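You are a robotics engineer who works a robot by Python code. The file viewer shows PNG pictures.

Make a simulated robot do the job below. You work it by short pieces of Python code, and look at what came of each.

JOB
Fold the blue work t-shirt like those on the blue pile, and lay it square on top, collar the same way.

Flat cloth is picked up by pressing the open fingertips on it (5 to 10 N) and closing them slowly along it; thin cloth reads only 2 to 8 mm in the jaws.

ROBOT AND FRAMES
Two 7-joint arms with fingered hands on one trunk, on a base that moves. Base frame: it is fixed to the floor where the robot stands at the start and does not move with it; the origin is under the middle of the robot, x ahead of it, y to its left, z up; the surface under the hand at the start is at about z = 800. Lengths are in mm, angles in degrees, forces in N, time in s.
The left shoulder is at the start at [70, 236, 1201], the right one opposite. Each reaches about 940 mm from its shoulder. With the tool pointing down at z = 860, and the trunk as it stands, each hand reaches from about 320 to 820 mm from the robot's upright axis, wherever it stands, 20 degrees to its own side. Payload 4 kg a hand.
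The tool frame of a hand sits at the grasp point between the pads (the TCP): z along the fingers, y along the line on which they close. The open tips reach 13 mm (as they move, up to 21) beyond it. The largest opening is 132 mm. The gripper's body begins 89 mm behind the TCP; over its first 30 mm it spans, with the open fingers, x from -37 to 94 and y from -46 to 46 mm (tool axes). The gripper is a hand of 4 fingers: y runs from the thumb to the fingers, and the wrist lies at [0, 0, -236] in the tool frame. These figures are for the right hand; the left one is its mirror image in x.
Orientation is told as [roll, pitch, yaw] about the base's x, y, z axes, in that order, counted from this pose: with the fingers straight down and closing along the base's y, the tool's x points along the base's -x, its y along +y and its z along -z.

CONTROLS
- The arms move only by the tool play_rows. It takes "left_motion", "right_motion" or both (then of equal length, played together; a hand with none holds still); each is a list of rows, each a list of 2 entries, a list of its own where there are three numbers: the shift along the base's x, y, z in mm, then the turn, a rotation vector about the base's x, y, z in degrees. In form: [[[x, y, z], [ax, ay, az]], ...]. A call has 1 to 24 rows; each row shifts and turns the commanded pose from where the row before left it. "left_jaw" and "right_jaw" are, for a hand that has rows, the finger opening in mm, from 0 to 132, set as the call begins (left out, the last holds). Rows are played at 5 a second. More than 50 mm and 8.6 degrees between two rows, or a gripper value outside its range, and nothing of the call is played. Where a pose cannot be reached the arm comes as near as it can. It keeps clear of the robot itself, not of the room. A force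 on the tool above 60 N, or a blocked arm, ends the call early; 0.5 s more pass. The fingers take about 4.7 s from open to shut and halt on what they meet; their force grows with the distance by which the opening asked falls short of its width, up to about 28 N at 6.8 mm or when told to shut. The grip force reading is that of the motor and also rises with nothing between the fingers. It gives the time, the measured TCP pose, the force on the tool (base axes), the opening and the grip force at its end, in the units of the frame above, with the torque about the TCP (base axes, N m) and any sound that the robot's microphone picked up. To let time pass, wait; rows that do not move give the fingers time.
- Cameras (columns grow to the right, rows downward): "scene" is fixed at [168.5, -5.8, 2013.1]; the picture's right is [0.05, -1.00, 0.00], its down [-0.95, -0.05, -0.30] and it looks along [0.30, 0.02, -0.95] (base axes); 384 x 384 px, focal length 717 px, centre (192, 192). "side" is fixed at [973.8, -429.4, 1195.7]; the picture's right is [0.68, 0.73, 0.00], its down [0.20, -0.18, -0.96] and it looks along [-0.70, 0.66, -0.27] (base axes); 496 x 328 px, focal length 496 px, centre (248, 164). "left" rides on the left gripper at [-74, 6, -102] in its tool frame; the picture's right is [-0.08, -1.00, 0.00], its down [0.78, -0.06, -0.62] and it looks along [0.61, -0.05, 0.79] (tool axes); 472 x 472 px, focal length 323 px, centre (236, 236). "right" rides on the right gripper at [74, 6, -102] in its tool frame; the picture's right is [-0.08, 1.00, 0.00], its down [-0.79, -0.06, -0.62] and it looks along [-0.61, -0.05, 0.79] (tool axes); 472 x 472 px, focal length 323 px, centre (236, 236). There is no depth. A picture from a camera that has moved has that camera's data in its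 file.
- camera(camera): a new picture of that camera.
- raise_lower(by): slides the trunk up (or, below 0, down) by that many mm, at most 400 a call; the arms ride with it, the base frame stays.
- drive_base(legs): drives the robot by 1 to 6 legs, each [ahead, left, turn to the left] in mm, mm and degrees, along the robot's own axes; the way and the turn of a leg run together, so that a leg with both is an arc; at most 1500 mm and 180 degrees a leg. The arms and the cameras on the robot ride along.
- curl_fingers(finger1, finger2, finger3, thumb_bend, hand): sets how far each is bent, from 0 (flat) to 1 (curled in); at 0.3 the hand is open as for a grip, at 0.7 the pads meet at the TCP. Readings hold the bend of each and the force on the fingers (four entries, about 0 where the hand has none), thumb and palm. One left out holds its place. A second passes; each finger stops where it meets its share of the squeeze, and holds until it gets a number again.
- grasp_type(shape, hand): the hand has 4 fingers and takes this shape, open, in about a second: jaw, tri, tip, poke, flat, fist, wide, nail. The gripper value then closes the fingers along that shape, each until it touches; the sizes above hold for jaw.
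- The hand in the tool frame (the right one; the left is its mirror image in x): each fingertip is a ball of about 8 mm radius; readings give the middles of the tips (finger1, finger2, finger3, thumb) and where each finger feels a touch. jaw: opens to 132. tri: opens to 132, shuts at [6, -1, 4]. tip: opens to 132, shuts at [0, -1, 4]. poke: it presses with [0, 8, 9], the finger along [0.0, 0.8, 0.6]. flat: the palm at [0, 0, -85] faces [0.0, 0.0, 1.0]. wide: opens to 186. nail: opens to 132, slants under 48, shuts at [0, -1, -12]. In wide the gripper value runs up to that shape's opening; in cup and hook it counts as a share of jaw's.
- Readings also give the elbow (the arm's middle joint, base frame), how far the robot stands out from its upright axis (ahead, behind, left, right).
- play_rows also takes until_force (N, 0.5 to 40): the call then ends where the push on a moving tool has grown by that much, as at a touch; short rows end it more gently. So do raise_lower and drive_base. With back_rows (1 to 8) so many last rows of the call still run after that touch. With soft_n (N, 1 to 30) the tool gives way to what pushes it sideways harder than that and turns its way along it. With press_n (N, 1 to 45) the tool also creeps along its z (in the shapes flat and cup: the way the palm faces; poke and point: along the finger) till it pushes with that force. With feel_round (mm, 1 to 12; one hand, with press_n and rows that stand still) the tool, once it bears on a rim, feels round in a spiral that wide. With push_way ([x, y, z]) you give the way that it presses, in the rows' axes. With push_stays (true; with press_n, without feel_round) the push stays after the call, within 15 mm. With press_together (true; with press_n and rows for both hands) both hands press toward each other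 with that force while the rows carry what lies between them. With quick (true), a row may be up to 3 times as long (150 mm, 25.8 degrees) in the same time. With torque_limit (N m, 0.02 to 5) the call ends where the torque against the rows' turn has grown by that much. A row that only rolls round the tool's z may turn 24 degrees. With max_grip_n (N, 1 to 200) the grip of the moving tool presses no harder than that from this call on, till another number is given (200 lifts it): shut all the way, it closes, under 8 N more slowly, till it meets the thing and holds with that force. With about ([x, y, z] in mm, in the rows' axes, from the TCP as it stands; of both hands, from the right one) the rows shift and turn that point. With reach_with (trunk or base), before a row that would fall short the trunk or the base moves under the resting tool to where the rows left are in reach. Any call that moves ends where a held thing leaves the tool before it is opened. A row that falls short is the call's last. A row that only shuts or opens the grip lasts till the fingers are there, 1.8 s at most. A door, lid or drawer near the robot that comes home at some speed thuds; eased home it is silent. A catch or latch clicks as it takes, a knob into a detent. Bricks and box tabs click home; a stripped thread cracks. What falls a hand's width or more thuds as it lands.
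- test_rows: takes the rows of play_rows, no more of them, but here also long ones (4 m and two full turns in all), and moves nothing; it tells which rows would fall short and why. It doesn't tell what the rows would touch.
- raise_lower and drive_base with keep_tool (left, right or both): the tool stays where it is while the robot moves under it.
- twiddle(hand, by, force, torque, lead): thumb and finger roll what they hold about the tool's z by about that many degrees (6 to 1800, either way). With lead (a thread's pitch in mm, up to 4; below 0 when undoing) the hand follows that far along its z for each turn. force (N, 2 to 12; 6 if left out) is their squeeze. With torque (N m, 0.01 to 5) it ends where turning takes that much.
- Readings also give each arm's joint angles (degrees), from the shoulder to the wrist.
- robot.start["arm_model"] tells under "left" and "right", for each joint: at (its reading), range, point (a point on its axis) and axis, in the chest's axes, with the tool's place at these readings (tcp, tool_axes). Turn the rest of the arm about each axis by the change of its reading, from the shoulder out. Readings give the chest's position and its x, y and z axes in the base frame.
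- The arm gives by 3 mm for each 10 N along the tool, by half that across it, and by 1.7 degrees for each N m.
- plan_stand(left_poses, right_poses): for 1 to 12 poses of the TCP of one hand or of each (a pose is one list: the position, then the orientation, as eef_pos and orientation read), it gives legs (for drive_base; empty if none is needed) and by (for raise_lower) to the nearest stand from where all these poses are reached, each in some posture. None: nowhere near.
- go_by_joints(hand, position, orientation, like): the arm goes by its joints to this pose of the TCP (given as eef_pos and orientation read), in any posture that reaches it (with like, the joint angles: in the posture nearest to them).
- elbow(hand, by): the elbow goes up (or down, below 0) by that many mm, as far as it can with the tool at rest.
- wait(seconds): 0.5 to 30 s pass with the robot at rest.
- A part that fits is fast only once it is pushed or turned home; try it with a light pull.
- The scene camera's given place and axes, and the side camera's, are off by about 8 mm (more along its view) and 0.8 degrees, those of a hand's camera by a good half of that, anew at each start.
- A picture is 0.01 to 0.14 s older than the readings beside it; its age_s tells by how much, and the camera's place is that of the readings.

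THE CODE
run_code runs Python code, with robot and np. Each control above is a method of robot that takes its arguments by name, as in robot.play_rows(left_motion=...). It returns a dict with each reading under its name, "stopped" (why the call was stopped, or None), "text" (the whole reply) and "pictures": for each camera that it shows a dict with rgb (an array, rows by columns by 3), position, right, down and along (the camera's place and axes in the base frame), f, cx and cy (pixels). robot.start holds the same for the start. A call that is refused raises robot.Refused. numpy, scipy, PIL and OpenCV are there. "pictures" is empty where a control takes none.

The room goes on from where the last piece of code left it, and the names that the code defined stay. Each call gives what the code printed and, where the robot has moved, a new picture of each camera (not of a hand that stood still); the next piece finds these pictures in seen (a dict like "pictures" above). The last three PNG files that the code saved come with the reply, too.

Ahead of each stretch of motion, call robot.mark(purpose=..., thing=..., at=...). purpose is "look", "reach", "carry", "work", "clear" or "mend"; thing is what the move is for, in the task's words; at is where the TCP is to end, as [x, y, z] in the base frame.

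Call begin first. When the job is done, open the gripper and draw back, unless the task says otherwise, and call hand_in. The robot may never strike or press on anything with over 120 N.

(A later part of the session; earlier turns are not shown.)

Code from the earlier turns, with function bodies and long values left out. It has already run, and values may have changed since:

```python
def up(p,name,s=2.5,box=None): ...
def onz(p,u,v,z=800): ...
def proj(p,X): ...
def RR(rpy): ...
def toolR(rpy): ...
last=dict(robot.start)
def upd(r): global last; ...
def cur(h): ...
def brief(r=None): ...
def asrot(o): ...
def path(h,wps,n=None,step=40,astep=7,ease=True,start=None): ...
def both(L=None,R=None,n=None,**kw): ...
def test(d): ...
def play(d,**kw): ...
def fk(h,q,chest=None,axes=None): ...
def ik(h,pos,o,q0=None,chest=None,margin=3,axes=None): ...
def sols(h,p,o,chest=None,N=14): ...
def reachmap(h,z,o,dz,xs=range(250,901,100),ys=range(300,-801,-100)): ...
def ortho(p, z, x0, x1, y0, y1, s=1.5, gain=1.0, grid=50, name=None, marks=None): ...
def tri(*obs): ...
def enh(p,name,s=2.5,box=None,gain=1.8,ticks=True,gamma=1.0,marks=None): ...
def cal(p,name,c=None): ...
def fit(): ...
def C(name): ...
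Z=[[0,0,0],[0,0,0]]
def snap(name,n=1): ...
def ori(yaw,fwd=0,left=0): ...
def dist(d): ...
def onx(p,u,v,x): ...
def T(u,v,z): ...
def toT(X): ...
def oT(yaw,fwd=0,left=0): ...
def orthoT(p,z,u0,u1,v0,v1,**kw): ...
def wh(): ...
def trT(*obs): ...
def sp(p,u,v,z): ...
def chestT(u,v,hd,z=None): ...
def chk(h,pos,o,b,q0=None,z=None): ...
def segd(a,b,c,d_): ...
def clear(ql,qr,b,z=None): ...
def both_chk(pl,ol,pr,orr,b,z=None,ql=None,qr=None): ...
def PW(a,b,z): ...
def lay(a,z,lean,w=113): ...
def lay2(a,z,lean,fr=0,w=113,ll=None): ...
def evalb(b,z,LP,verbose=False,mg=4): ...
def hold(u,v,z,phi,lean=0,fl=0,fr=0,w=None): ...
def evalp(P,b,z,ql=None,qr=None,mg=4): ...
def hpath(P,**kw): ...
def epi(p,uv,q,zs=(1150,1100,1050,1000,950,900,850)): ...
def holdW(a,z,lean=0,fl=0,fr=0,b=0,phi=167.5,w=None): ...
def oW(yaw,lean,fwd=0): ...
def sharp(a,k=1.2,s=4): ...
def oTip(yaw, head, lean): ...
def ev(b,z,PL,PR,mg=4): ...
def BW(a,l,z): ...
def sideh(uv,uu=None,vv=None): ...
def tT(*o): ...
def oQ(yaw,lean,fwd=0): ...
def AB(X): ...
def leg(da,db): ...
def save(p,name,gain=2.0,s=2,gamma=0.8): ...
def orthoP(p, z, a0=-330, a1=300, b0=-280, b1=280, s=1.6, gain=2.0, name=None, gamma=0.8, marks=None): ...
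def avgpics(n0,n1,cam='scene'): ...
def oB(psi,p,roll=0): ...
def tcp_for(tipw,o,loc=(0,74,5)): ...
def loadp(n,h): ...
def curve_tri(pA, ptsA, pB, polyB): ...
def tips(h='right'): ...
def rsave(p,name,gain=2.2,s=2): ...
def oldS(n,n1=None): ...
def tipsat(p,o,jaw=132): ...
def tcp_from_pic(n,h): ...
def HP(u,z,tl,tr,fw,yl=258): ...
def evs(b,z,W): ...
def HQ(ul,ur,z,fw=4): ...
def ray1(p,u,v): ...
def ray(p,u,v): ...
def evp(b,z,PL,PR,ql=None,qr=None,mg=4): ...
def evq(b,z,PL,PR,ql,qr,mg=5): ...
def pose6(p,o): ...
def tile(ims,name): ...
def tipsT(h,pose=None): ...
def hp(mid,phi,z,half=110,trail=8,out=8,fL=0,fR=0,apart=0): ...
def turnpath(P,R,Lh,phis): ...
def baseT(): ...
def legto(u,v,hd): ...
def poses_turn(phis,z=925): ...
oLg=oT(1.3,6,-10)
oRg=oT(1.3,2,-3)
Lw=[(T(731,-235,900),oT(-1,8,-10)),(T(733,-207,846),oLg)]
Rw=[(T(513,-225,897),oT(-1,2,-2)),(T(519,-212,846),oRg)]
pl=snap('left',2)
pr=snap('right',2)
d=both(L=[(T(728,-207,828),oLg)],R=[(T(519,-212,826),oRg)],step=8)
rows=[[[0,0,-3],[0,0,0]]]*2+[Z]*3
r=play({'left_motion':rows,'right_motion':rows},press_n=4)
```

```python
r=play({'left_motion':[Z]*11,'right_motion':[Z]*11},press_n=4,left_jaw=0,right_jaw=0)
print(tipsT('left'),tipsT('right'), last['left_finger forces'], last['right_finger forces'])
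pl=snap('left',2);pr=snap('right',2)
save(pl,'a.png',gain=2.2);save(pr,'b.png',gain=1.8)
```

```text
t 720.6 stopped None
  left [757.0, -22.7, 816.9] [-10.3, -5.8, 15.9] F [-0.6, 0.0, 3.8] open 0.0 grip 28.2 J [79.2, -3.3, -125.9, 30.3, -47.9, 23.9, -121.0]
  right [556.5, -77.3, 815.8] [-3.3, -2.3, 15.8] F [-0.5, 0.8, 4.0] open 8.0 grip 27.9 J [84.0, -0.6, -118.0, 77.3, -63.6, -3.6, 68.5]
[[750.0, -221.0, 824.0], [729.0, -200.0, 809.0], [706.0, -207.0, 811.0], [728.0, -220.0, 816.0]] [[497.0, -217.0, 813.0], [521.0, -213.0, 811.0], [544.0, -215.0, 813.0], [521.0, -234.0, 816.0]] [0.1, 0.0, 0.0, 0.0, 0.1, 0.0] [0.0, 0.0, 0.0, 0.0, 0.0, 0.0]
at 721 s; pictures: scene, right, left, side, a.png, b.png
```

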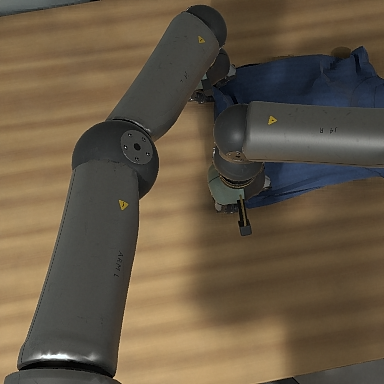

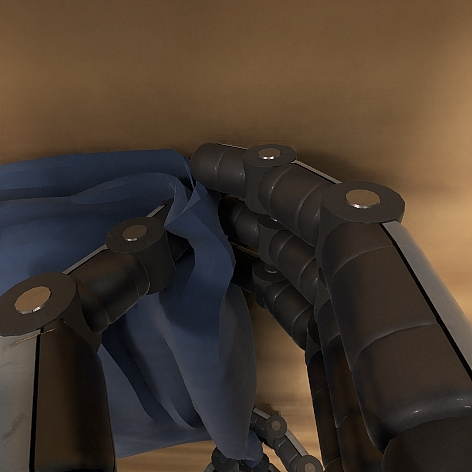

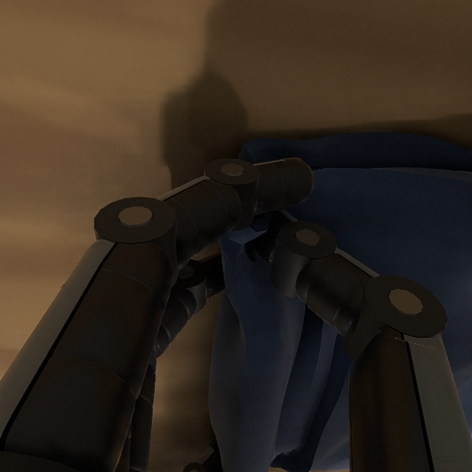

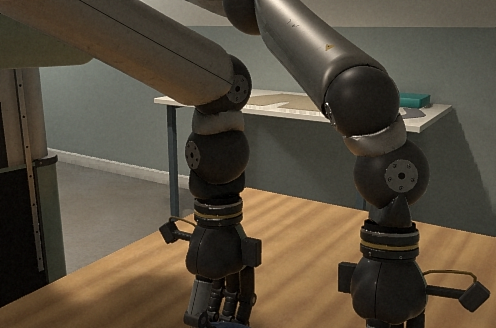

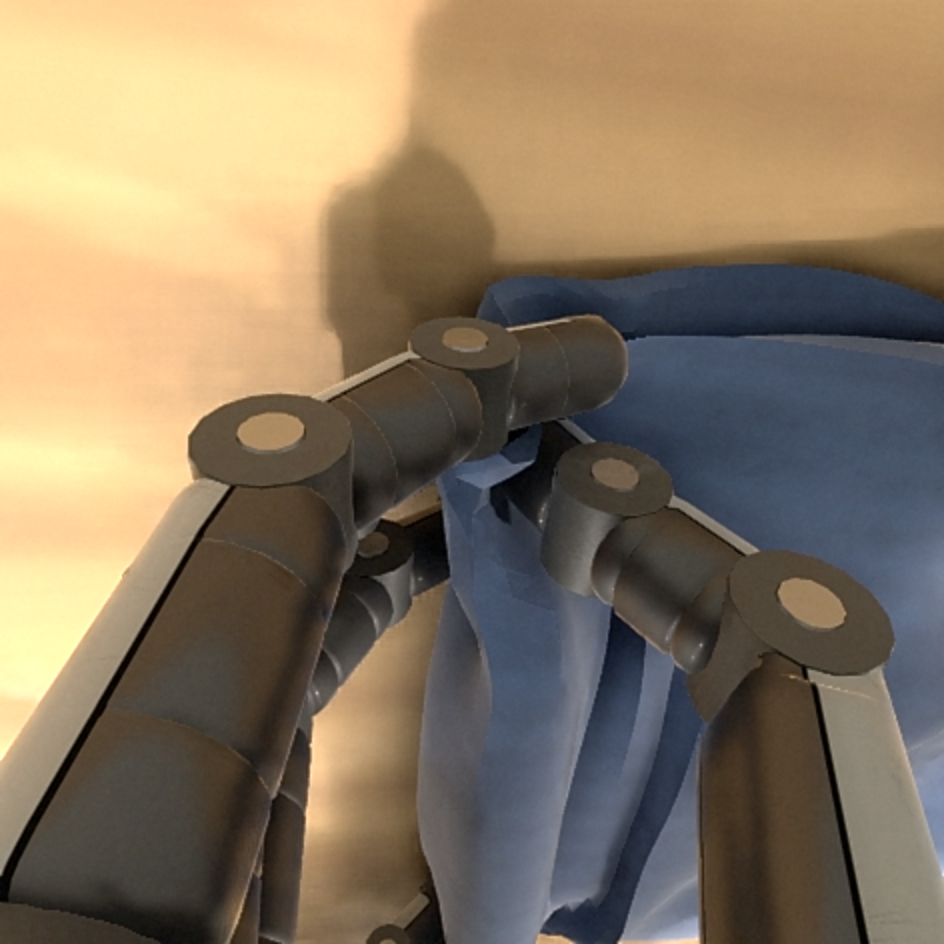

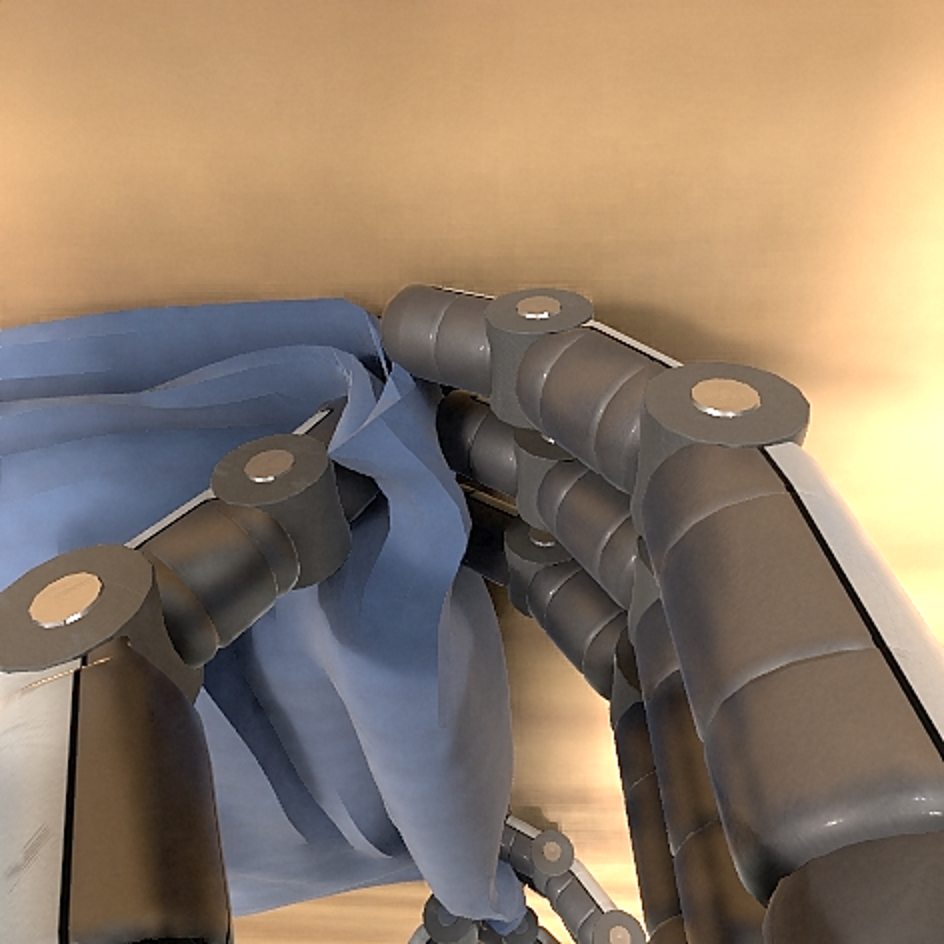

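```python
gl=toT(cur('left')[0]); gr=toT(cur('right')[0]); print(gl,gr,np.linalg.norm(gl-gr))
HALF=104.5
P_=(578,-270);R_=70
def lean_at(f):
    fs=[0,50,105,166]
    return ([np.interp(f,fs,[8,3,-8,-5]),np.interp(f,fs,[-11,-8,-6,-4])],[np.interp(f,fs,[2,2,3,9]),np.interp(f,fs,[0,3,6,9])])
def hp2(mid,phi,z,ll=None,lr=None):
    th=np.radians(91+phi); hv=np.array([np.cos(th),np.sin(th)]); nv=np.array([-hv[1],hv[0]])
    l0,r0=lean_at(phi); ll=l0 if ll is None else ll; lr=r0 if lr is None else lr
    return (T(*(np.array(mid)-HALF*nv),z),oT(phi+1.3,*ll)),(T(*(np.array(mid)+HALF*nv),z),oT(phi+1.3,*lr))
def poses_turn(phis,z=905):
    o=[hp2(m,f,z) for f,m in zip(phis,turnpath(P_,R_,165,phis))]
    return [a for a,b in o],[b for a,b in o]
a0_,b0_=hp2((625,-196),0,845,(6,-10),(2,-3))
a1_,b1_=hp2((634,-150),0,885,(7,-10),(2,-1))
A1,B1=poses_turn([3,20,40,60,80,105])
b=baseT()
ql,qr=evp(b,last['chest position'][2],[a0_,a1_]+A1,[b0_,b1_]+B1)
A2,B2=poses_turn([105,125,145,166])
ql,qr=evp((-30,-310,-12.5),1310,A2,B2,ql,qr)
d=both(L=[a0_,a1_]+A1,R=[b0_,b1_]+B1,step=22,astep=5); print(len(d['left_motion']))
r=test(d)
```

```text
[ 727.9 -209.   816.9] [ 520.2 -212.4  815.8] 207.80428292025167
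(np.float64(18.8), np.float64(-147.8), -9.7) 1316.5
  [ 729. -194.  845.] [ 521. -198.  845.] L [  83.    1. -124.   37.  -50.   22. -121.] 0.0 R [  86.   -2. -116.   77.  -66.   -1.   69.] 0.0 121
  [ 738. -148.  885.] [ 530. -152.  885.] L [  89.   11. -121.   50.  -51.   19. -121.] 0.0 R [  89.   -7. -112.   74.  -69.    3.   71.] 0.0 135
  [741. -93. 905.] [ 532. -108.  905.] L [  92.   21. -120.   59.  -51.   16. -120.] 0.0 R [  90.  -13. -111.   69.  -70.    6.   69.] 0.0 151
  [682. -53. 905.] [ 487. -128.  905.] L [  93.   33. -116.   78.  -55.    8. -101.] 0.0 R [  92.   -6. -112.   85.  -67.    2.   61.] 0.0 209
  [601. -31. 905.] [ 444. -168.  905.] L [  93.   42. -113.   97.  -59.   -0.  -75.] 0.0 R [  95.    2. -114.  101.  -63.   -1.   47.] 0.0 209
  [518. -37. 905.] [ 417. -220.  905.] L [  91.   46. -111.  111.  -63.   -5.  -46.] 0.0 R [  98.   11. -118.  112.  -59.   -5.   28.] 0.0 209
  [442. -72. 905.] [ 410. -278.  905.] L [  89.   42. -109.  120.  -66.   -7.  -13.] 0.0 R [ 101.   20. -124.  118.  -54.   -6.    3.] 0.0 209
  [ 371. -148.  905.] [ 429. -349.  905.] L [  85.   28. -105.  121.  -70.   -6.   27.] 0.0 R [ 105.   30. -131.  118.  -48.   -3.  -34.] 0.0 209
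(-30, -310, -12.5) 1310
  [ 371. -148.  905.] [ 429. -349.  905.] L [  88.   61. -108.  126.  -70.   -3.    2.] 0.0 R [ 100.    1. -121.   97.  -52.    4.  -23.] 0.0 209
  [ 342. -226.  905.] [ 465. -395.  905.] L [  85.   47. -106.  129.  -71.   -7.   39.] 0.0 R [ 103.    5. -127.   96.  -45.    7.  -48.] 0.0 209
  [ 341. -309.  905.] [ 514. -426.  905.] L [  84.   31. -102.  122.  -74.   -7.   68.] 0.0 R [ 105.    5. -133.   89.  -38.   12.  -72.] 0.0 195
  [ 371. -392.  905.] [ 574. -439.  905.] L [ 83.  18. -99. 106. -76.  -5.  88.] 0.0 R [ 105.    1. -140.   77.  -30.   19.  -95.] 0.0 144
30
every row is in reach
left fingertips at the last pose, as now bent (base frame): [[397.0, -24.0, 902.0], [387.0, -57.0, 899.0], [406.0, -73.0, 902.0], [405.0, -46.0, 899.0]]
right fingertips at the last pose, as now bent (base frame): [[516.0, -250.0, 899.0], [501.0, -232.0, 898.0], [492.0, -211.0, 901.0], [519.0, -221.0, 903.0]]
at 721 s; pictures: scene, side
```

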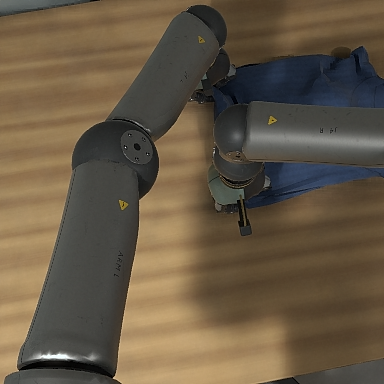

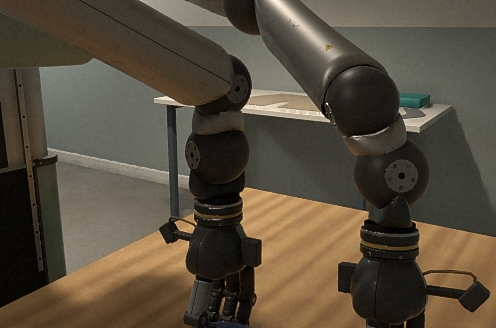

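```python
robot.mark(purpose='carry',thing='blue work t-shirt (turn it and lay it on the blue pile)',at=PW(-163,-100,875).tolist())
d=both(L=[a0_,a1_]+A1[:3],R=[b0_,b1_]+B1[:3],step=20,astep=4.5)
r=play(d)
pl=snap('left',2);pr=snap('right',2); sc=snap('scene',2)
save(pl,'a.png',gain=2.2);save(pr,'b.png',gain=1.8)
orthoT(sc,818,300,860,-560,60,s=1.4,gain=1.8,name='c.png');
```

```text
t 725.3 stopped None
  left [590.1, 118.9, 903.5] [-8.7, 2.9, 55.6] F [0.1, -0.4, 0.1] open 0.0 grip 28.4 J [90.3, 43.0, -109.0, 97.0, -62.1, -1.6, -75.6]
  right [470.7, -53.7, 903.6] [0.8, -2.6, 55.5] F [0.0, 0.9, -1.7] open 5.3 grip 27.5 J [95.2, 2.7, -114.1, 102.1, -63.2, -1.4, 47.5]
at 726 s; pictures: scene, right, left, side, a.png, b.png, c.png
```

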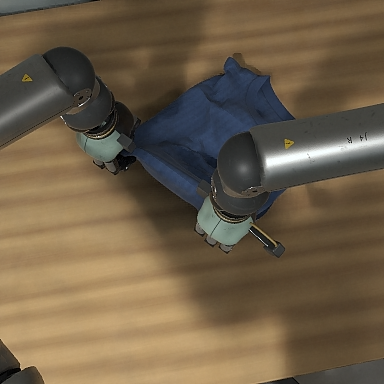

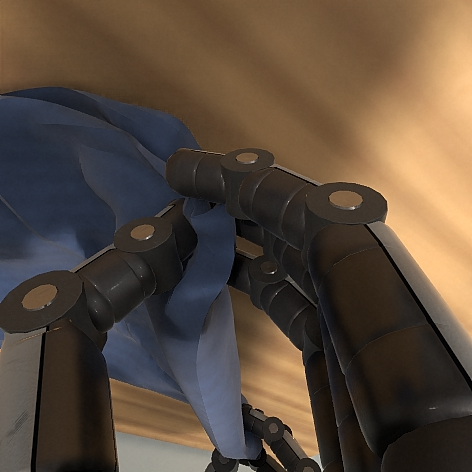

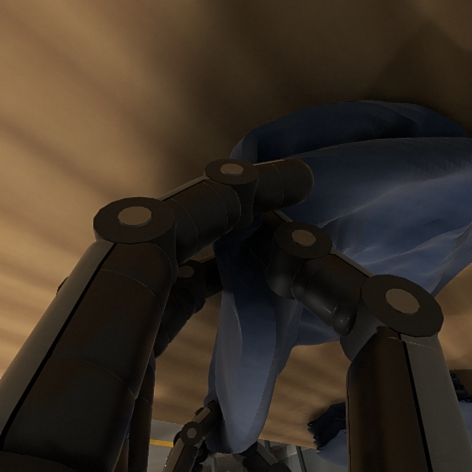

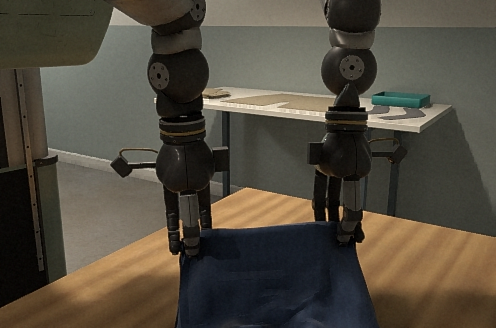

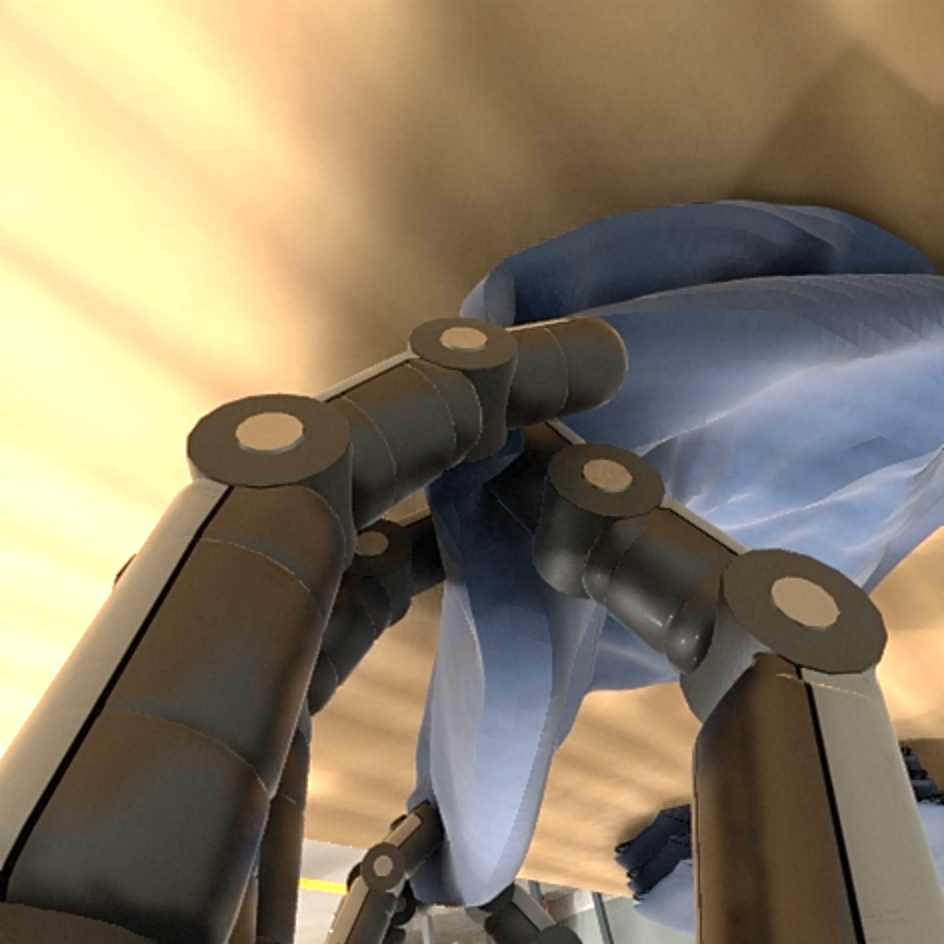

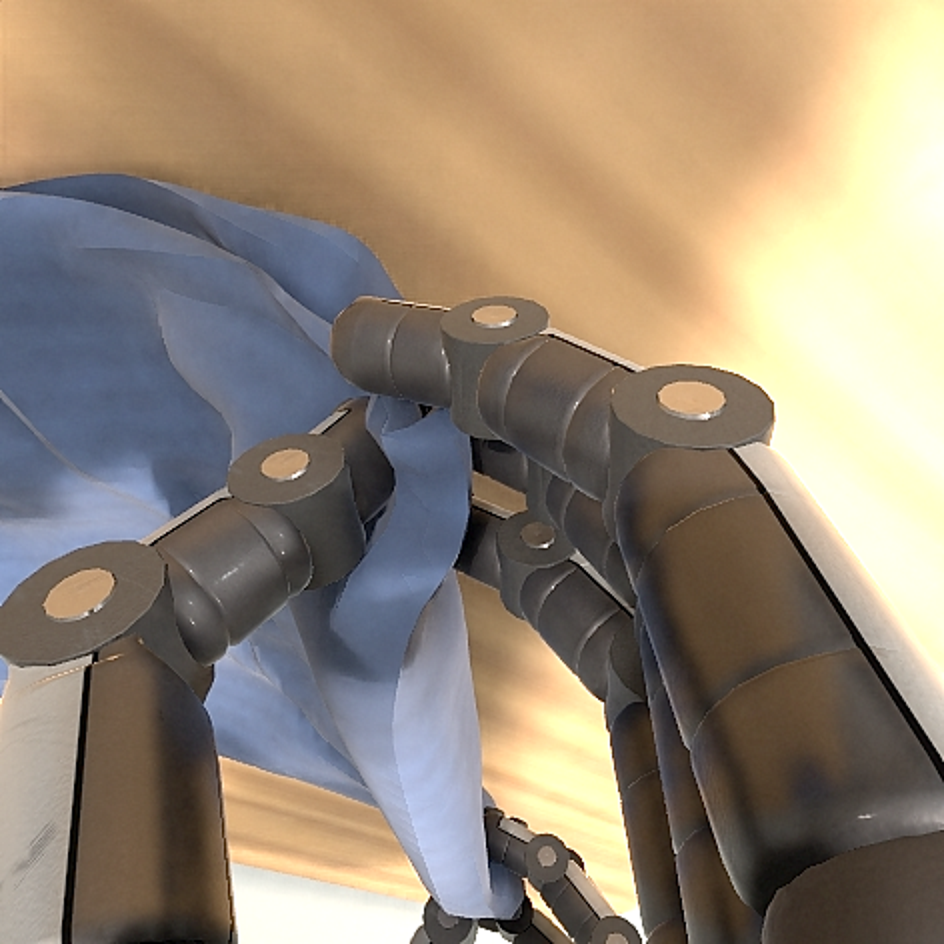

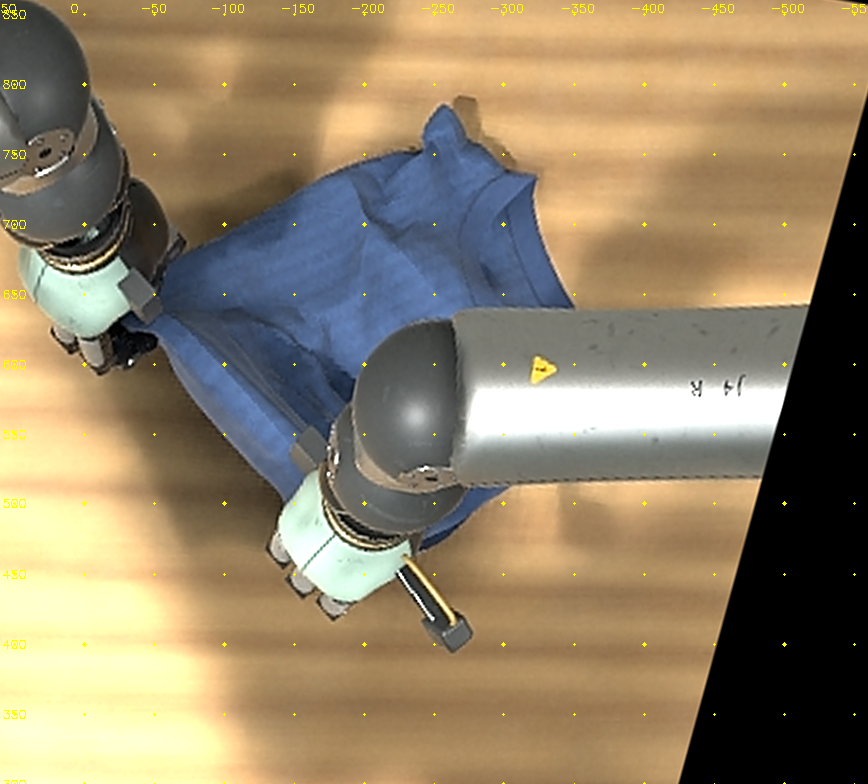

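```python
d=both(L=A1[3:],R=B1[3:],step=20,astep=4.5)
r=test(d)
if 'short' not in r['text']: r=play(d)
pl=snap('left',2);pr=snap('right',2); sc=snap('scene',2)
save(pl,'a.png',gain=2.2);save(pr,'b.png',gain=1.8)
orthoT(sc,818,300,860,-560,60,s=1.4,gain=1.8,name='c.png');
```

```text
every row is in reach
left fingertips at the last pose, as now bent (base frame): [[397.0, -24.0, 904.0], [386.0, -58.0, 901.0], [405.0, -73.0, 903.0], [403.0, -48.0, 902.0]]
right fingertips at the last pose, as now bent (base frame): [[523.0, -246.0, 905.0], [499.0, -233.0, 898.0], [494.0, -209.0, 904.0], [517.0, -223.0, 904.0]]
t 730.3 stopped None
  left [396.0, -51.8, 904.6] [9.3, 3.3, 120.8] F [0.9, 0.1, 0.2] open 0.0 grip 28.1 J [84.9, 27.6, -105.0, 122.0, -70.0, -6.6, 28.1]
  right [501.1, -232.4, 904.4] [-4.8, -5.2, 120.5] F [-0.6, 0.8, -1.5] open 4.6 grip 28.1 J [100.4, 34.2, -123.8, 118.6, -54.3, -6.4, -35.8]
at 730 s; pictures: scene, right, left, side, a.png, b.png, c.png
```

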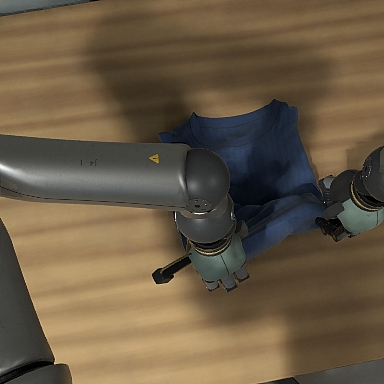

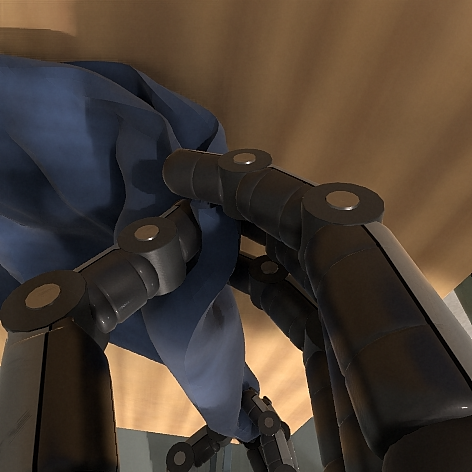

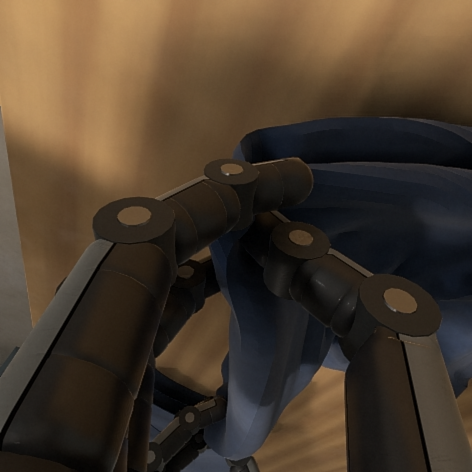

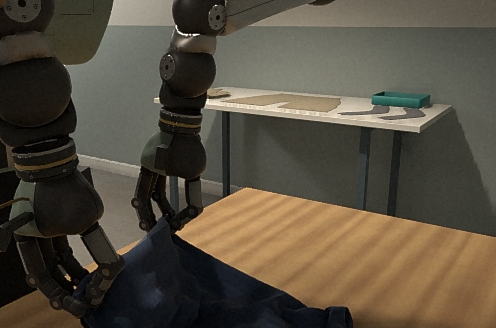

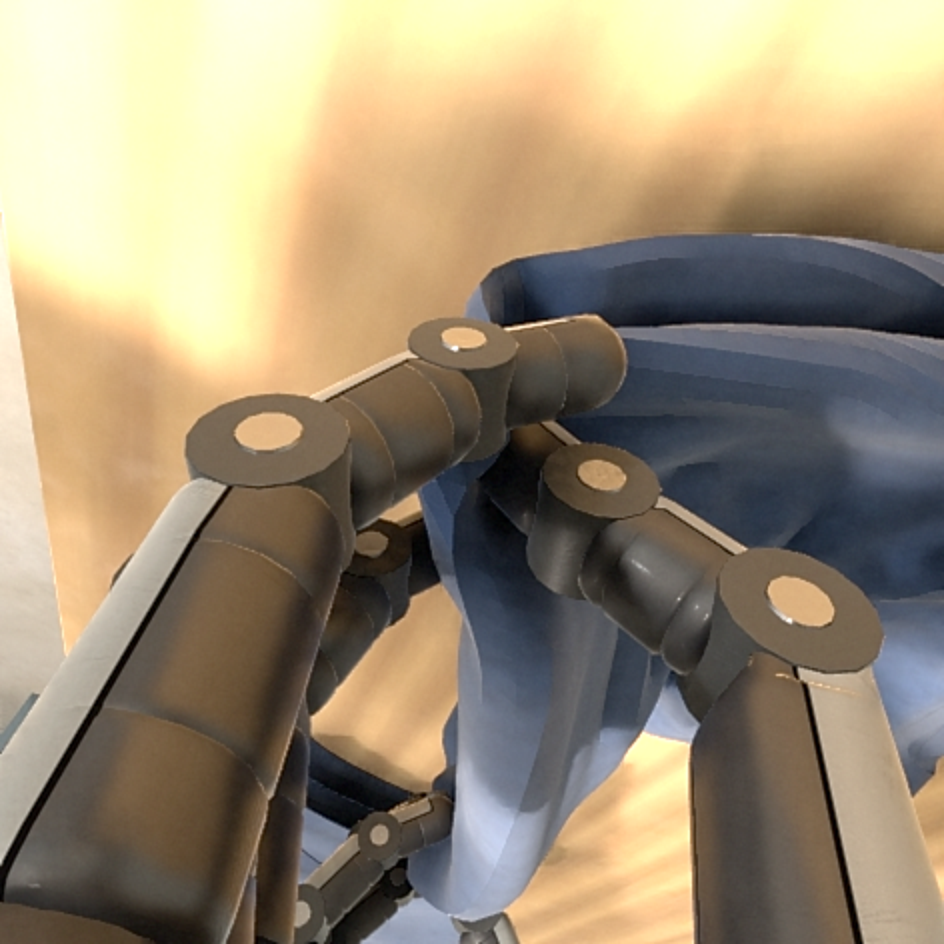

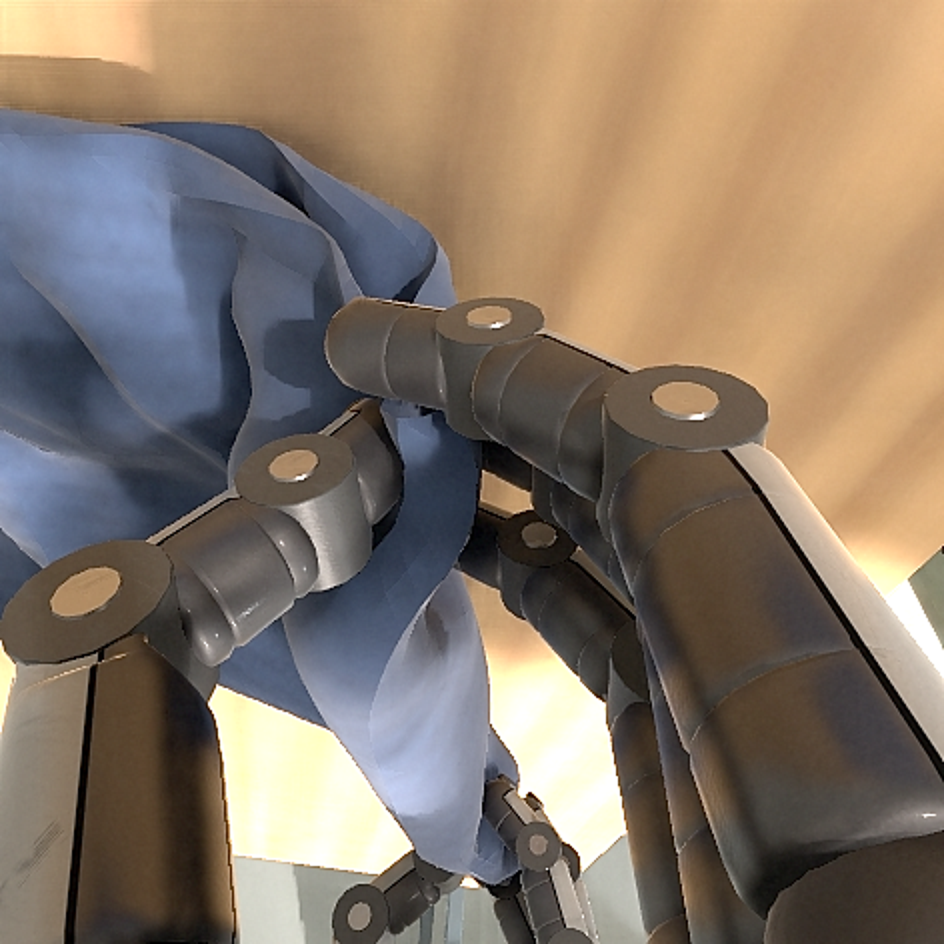

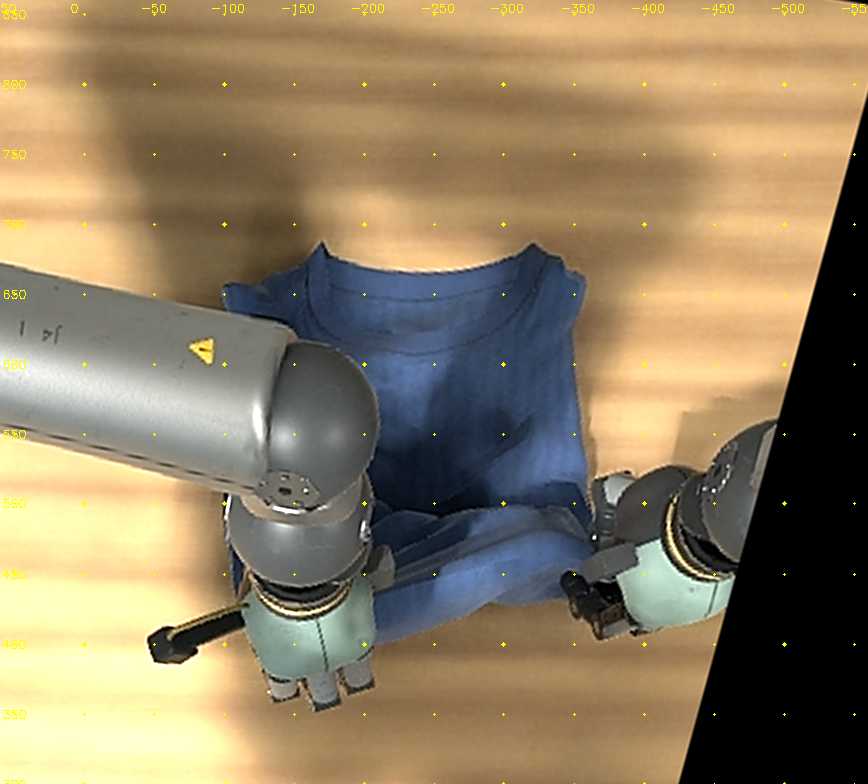

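```python
lg=legto(-28,-305,-12.5); print(lg)
r=upd(robot.drive_base(legs=[lg],keep_tool='both')); brief(r); print(r['text'][:300]); print(baseT(), toT(cur('left')[0]), toT(cur('right')[0]))
A2,B2=poses_turn([125,145,166])
d=both(L=A2,R=B2,step=20,astep=4.5)
r=test(d)
```

```text
[-15.661601950721282, -163.28548259806522, -2.8000000000000007]
t 734.1 stopped None
  left [397.3, -50.2, 903.9] [9.3, 3.4, 120.5] F [0.9, -0.2, 0.3] open 0.0 grip 28.2 J [87.3, 59.6, -108.8, 126.7, -69.6, -4.7, 3.1]
  right [501.8, -231.6, 904.0] [-4.5, -5.2, 120.8] F [-0.5, 0.6, -1.6] open 4.6 grip 27.7 J [95.2, 5.1, -115.3, 98.3, -58.0, -0.3, -26.3]
t: 734.1
left_eef_pos: [397.3, -50.2, 903.9]
left_orientation: [9.3, 3.4, 120.5]
left_contact_force: [0.9, -0.2, 0.3]
left_moment: [0.03, 0.11, -0.06]
left_opening: 0.0
left_finger_force: 28.2
left_shape: jaw
left_bend: [0.8, 0.67, 0.72, 0.7]
left_finger forces: [0.0, 0.1, 0.1, 0.0, 0.1, 0.0]
left_f
(np.float64(-26.3), np.float64(-302.5), -12.6) [ 372.6 -146.8  903.9] [ 429.  -348.4  904. ]
every row is in reach
left fingertips at the last pose, as now bent (base frame): [[433.0, -275.0, 908.0], [456.0, -302.0, 900.0], [479.0, -292.0, 900.0], [456.0, -282.0, 903.0]]
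right fingertips at the last pose, as now bent (base frame): [[687.0, -271.0, 912.0], [666.0, -286.0, 897.0], [642.0, -279.0, 900.0], [664.0, -268.0, 907.0]]
at 734 s; pictures: scene, side
```

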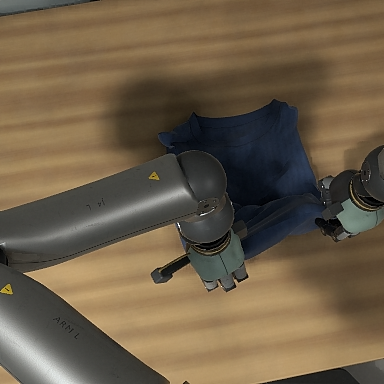

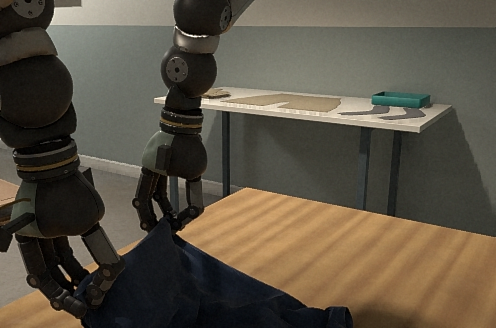

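```python
ms=turnpath(P_,R_,165,[125,145])
mE=toT(PW(305,6,0))[:2]; print(ms,mE)
w=[hp2(ms[0]+np.array([1,-2]),125,918),hp2(ms[1]+np.array([3,-5]),145,940),hp2(mE,166.5,965)]
d=both(L=[a for a,b in w],R=[b for a,b in w],step=20,astep=4.5)
r=test(d)
if 'short' not in r['text']: r=play(d)
print(AB(cur('left')[0]),AB(cur('right')[0]))
pl=snap('left',2);pr=snap('right',2); sc=snap('scene',2)
save(pl,'a.png',gain=2.2);save(pr,'b.png',gain=1.8)
orthoP(sc,815,a0=100,a1=700,gain=1.8,s=1.4,name='c.png');
```

```text
[array([ 403.4, -310.4]), array([ 427.7, -367.6])] [ 478.9 -426.5]
every row is in reach
left fingertips at the last pose, as now bent (base frame): [[441.0, -286.0, 968.0], [465.0, -312.0, 960.0], [488.0, -302.0, 960.0], [464.0, -293.0, 963.0]]
right fingertips at the last pose, as now bent (base frame): [[696.0, -279.0, 972.0], [675.0, -295.0, 957.0], [651.0, -287.0, 960.0], [673.0, -276.0, 967.0]]
t 737.8 stopped None
  left [464.9, -299.3, 966.2] [5.1, -3.9, -178.1] F [1.0, 0.2, 0.0] open 0.0 grip 28.1 J [97.1, 13.8, -105.3, 109.2, -69.5, 5.3, 95.3]
  right [673.5, -292.2, 965.0] [-11.0, 6.6, -178.6] F [-0.8, 0.3, -1.9] open 4.4 grip 27.7 J [105.6, 9.5, -126.4, 80.3, -45.8, 17.1, -104.4]
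[304. -99. 966.] [304. 110. 965.]
at 738 s; pictures: scene, right, left, side, a.png, b.png, c.png
```

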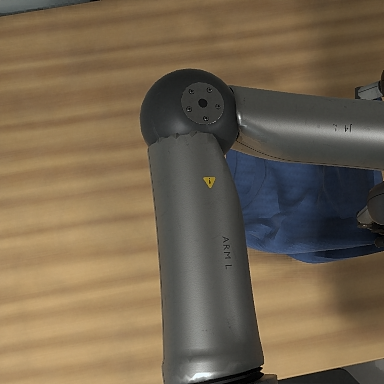

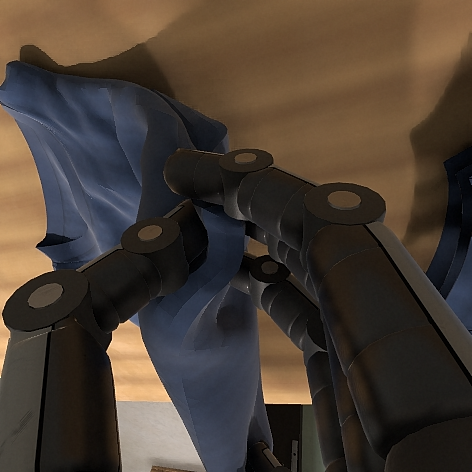

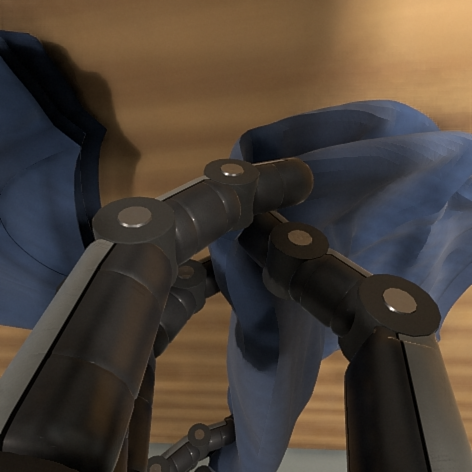

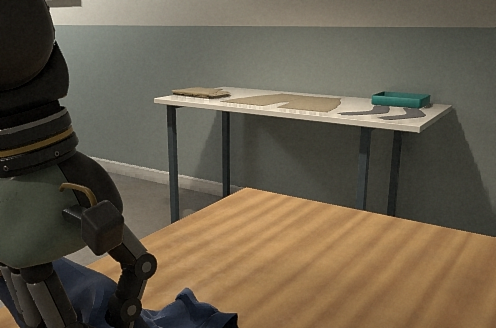

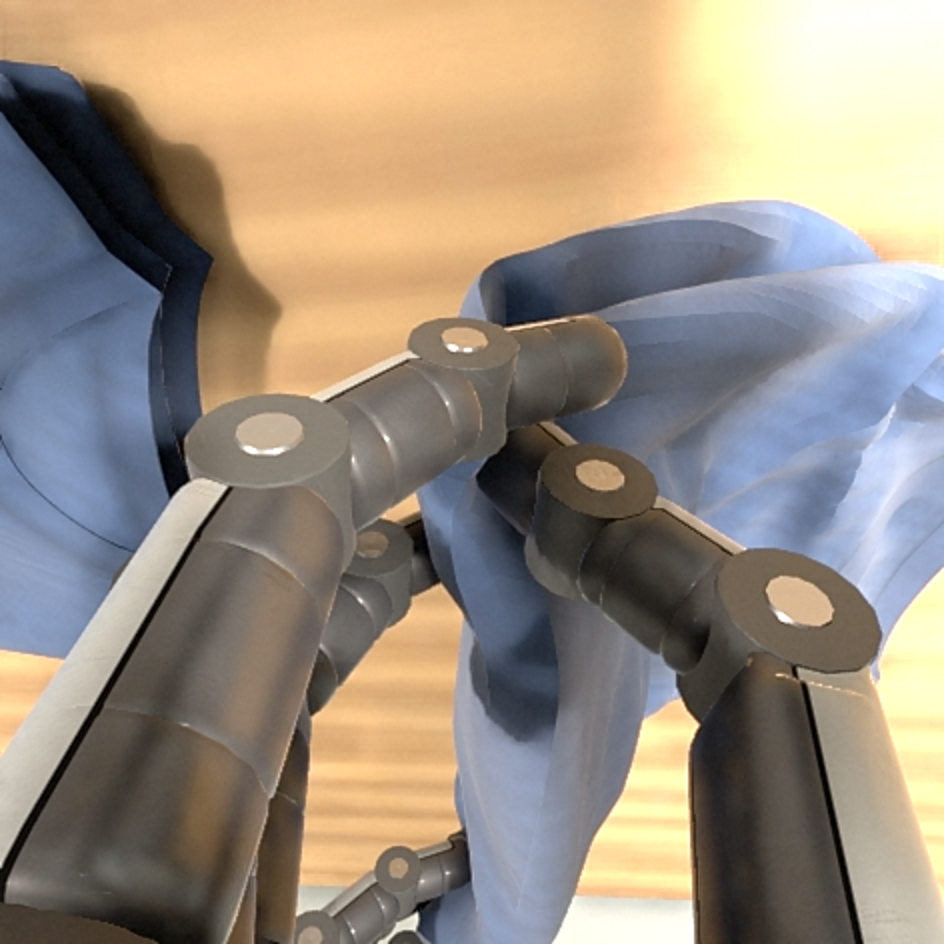

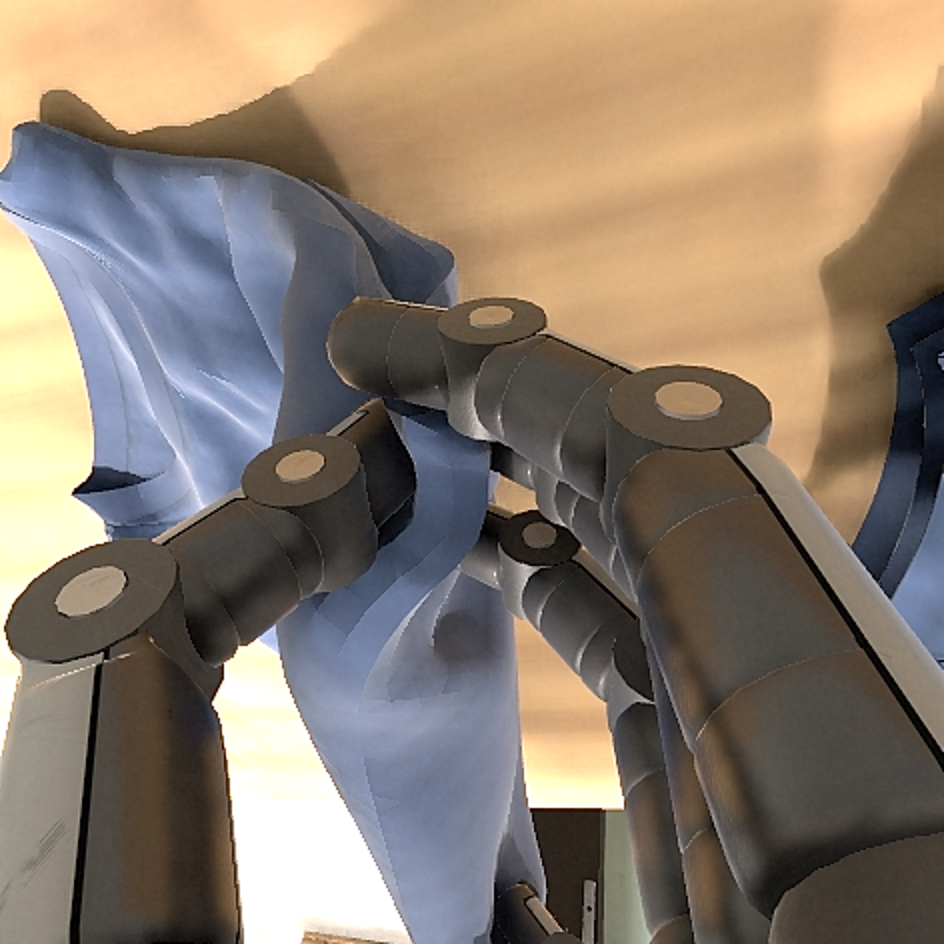

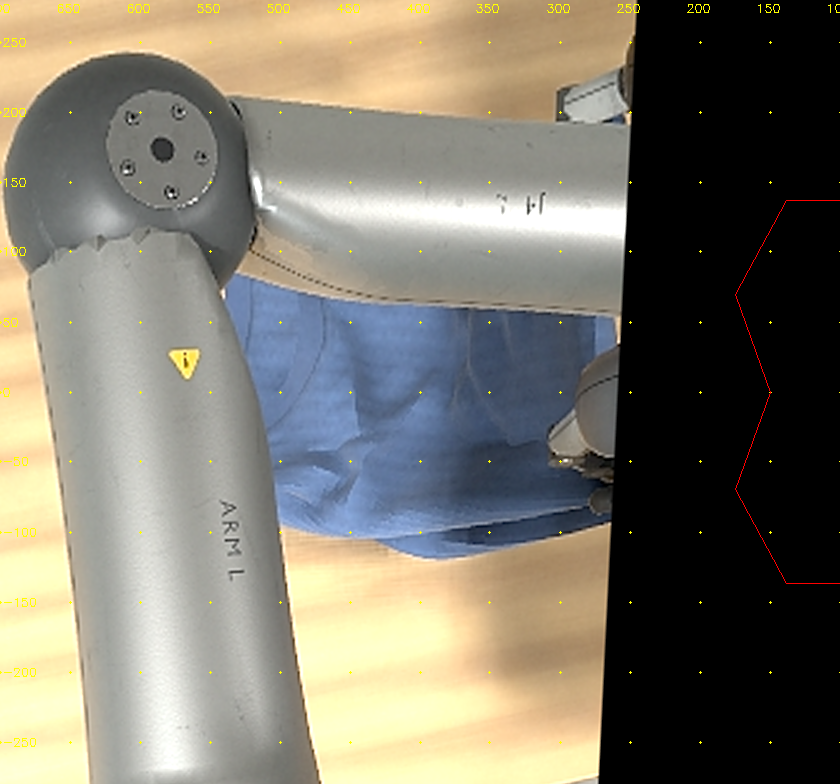

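```python
orthoP(pl,852,a0=0,a1=620,gain=2.2,s=1.4,name='a.png');orthoP(pr,825,a0=0,a1=620,gain=1.8,s=1.4,name='b.png');
b=baseT(); sh=toT(PW(-98,6,0))[:2]-toT(PW(304,5.5,0))[:2]; bs=(b[0]+sh[0],b[1]+sh[1],b[2]); print(b,bs,np.hypot(bs[0]-230,bs[1]+1010))
w=[hp2(toT(PW(-98,6,0))[:2],166.5,965),hp2(toT(PW(-135,6,0))[:2],166.5,920),hp2(toT(PW(-160,6,0))[:2],166.5,875)]
evp(bs,last['chest position'][2],[a for a,b in w],[b for a,b in w]);
print(tips('left'),tips('right'))
```

```text
(np.float64(-26.3), np.float64(-302.4), -12.6) (np.float64(-112.82057679955737), np.float64(-694.9792146691823), -12.6) 465.5792554094591
(np.float64(-112.82057679955737), np.float64(-694.9792146691823), -12.6) 1318.3
  [ 290. -797.  965.] [ 494. -843.  965.] L [  97.   14. -106.  108.  -69.    6.   94.] 0.0 R [ 105.    9. -127.   79.  -46.   18. -105.] 0.0 155
  [ 282. -833.  920.] [ 486. -879.  920.] L [  92.    7. -108.  100.  -67.    3.   94.] 0.0 R [ 101.   12. -130.   79.  -42.   15. -108.] 0.0 154
  [ 276. -858.  875.] [ 480. -903.  875.] L [  87.    1. -111.   93.  -64.    0.   91.] 0.0 R [  97.   14. -132.   77.  -38.   13. -111.] 0.0 153
[[317.0, -121.0, 969.0], [290.0, -99.0, 961.0], [301.0, -76.0, 961.0], [311.0, -99.0, 963.0]] [[317.0, 133.0, 971.0], [300.0, 111.0, 957.0], [310.0, 88.0, 961.0], [319.0, 110.0, 968.0]]
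at 738 s; pictures: a.png, b.png
```

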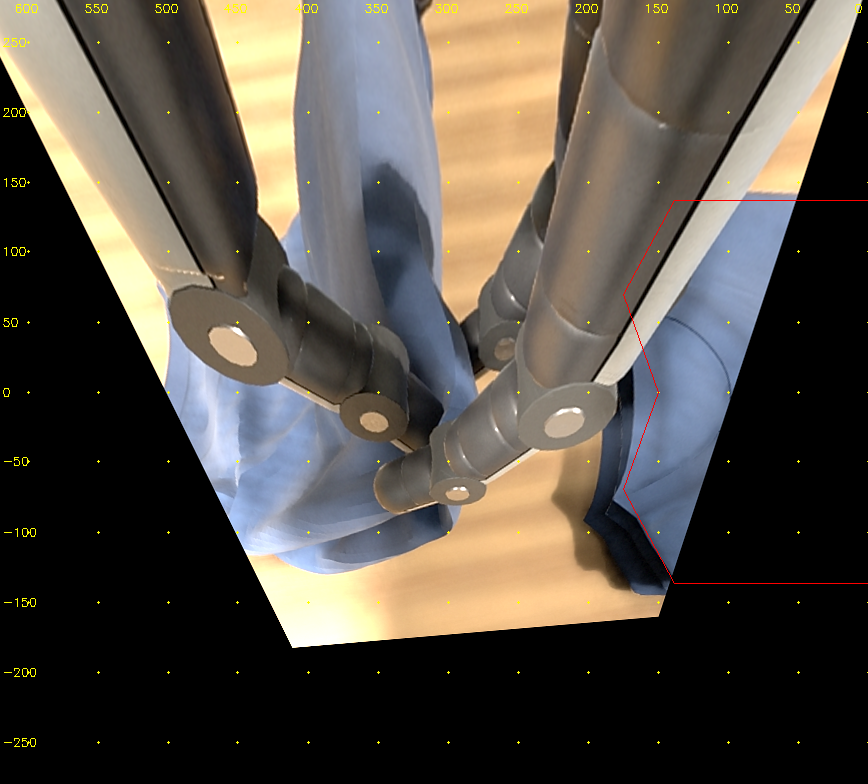

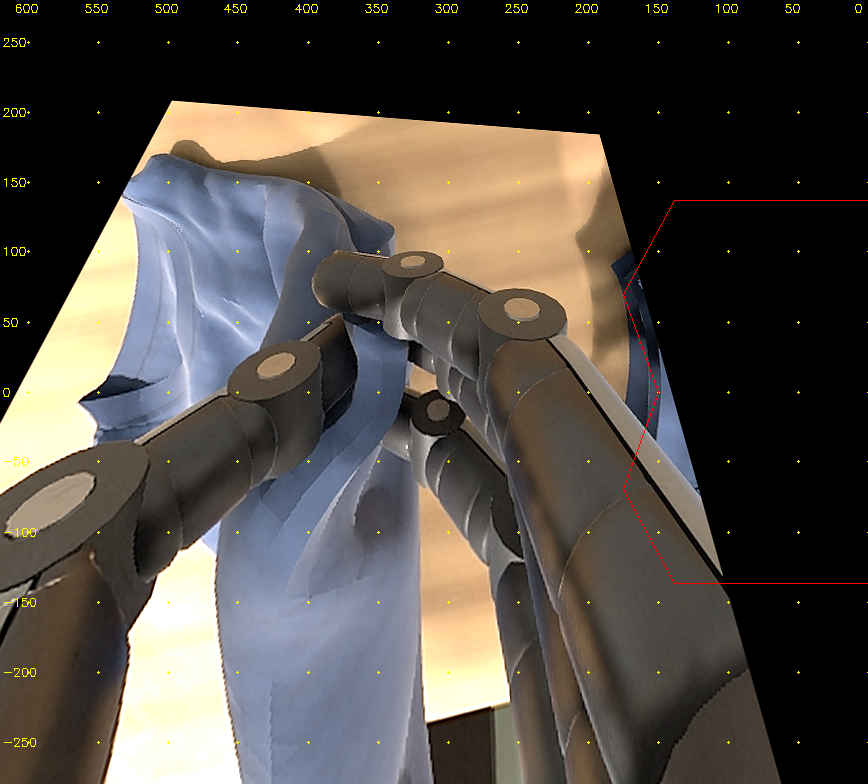

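```python
def ride_to(a,bb):
    mid=(toT(cur('left')[0])+toT(cur('right')[0]))[:2]/2
    b=baseT(); sh=toT(PW(a,bb,0))[:2]-mid
    return legto(b[0]+sh[0],b[1]+sh[1],b[2])
lg=ride_to(60,2); print(lg)
r=upd(robot.drive_base(legs=[lg])); brief(r)
print(baseT(),AB(cur('left')[0]),AB(cur('right')[0]))
pl=snap('left',2);pr=snap('right',2)
a=orthoP(pl,852,a0=-220,a1=380,gain=2.2,s=1.4,name='a.png');b=orthoP(pr,852,a0=-220,a1=380,gain=1.8,s=1.4,name='b.png');
```

```text
[-3.332350042568663, -244.22541989731687, 0.0]
t 740.4 stopped None
  left [469.6, -543.6, 965.4] [4.9, -4.0, -178.2] F [0.7, 0.3, 0.0] open 0.0 grip 28.2 J [97.1, 13.6, -105.4, 109.0, -69.6, 5.4, 95.2]
  right [678.6, -536.7, 964.9] [-11.0, 6.7, -178.6] F [-0.8, 0.7, -1.8] open 4.4 grip 27.8 J [105.6, 9.4, -126.4, 80.3, -45.8, 17.1, -104.4]
(np.float64(-83.2), np.float64(-538.4), -12.3) [  60. -102.  965.] [ 60. 108. 965.]
at 741 s; pictures: scene, right, left, side, a.png, b.png
```

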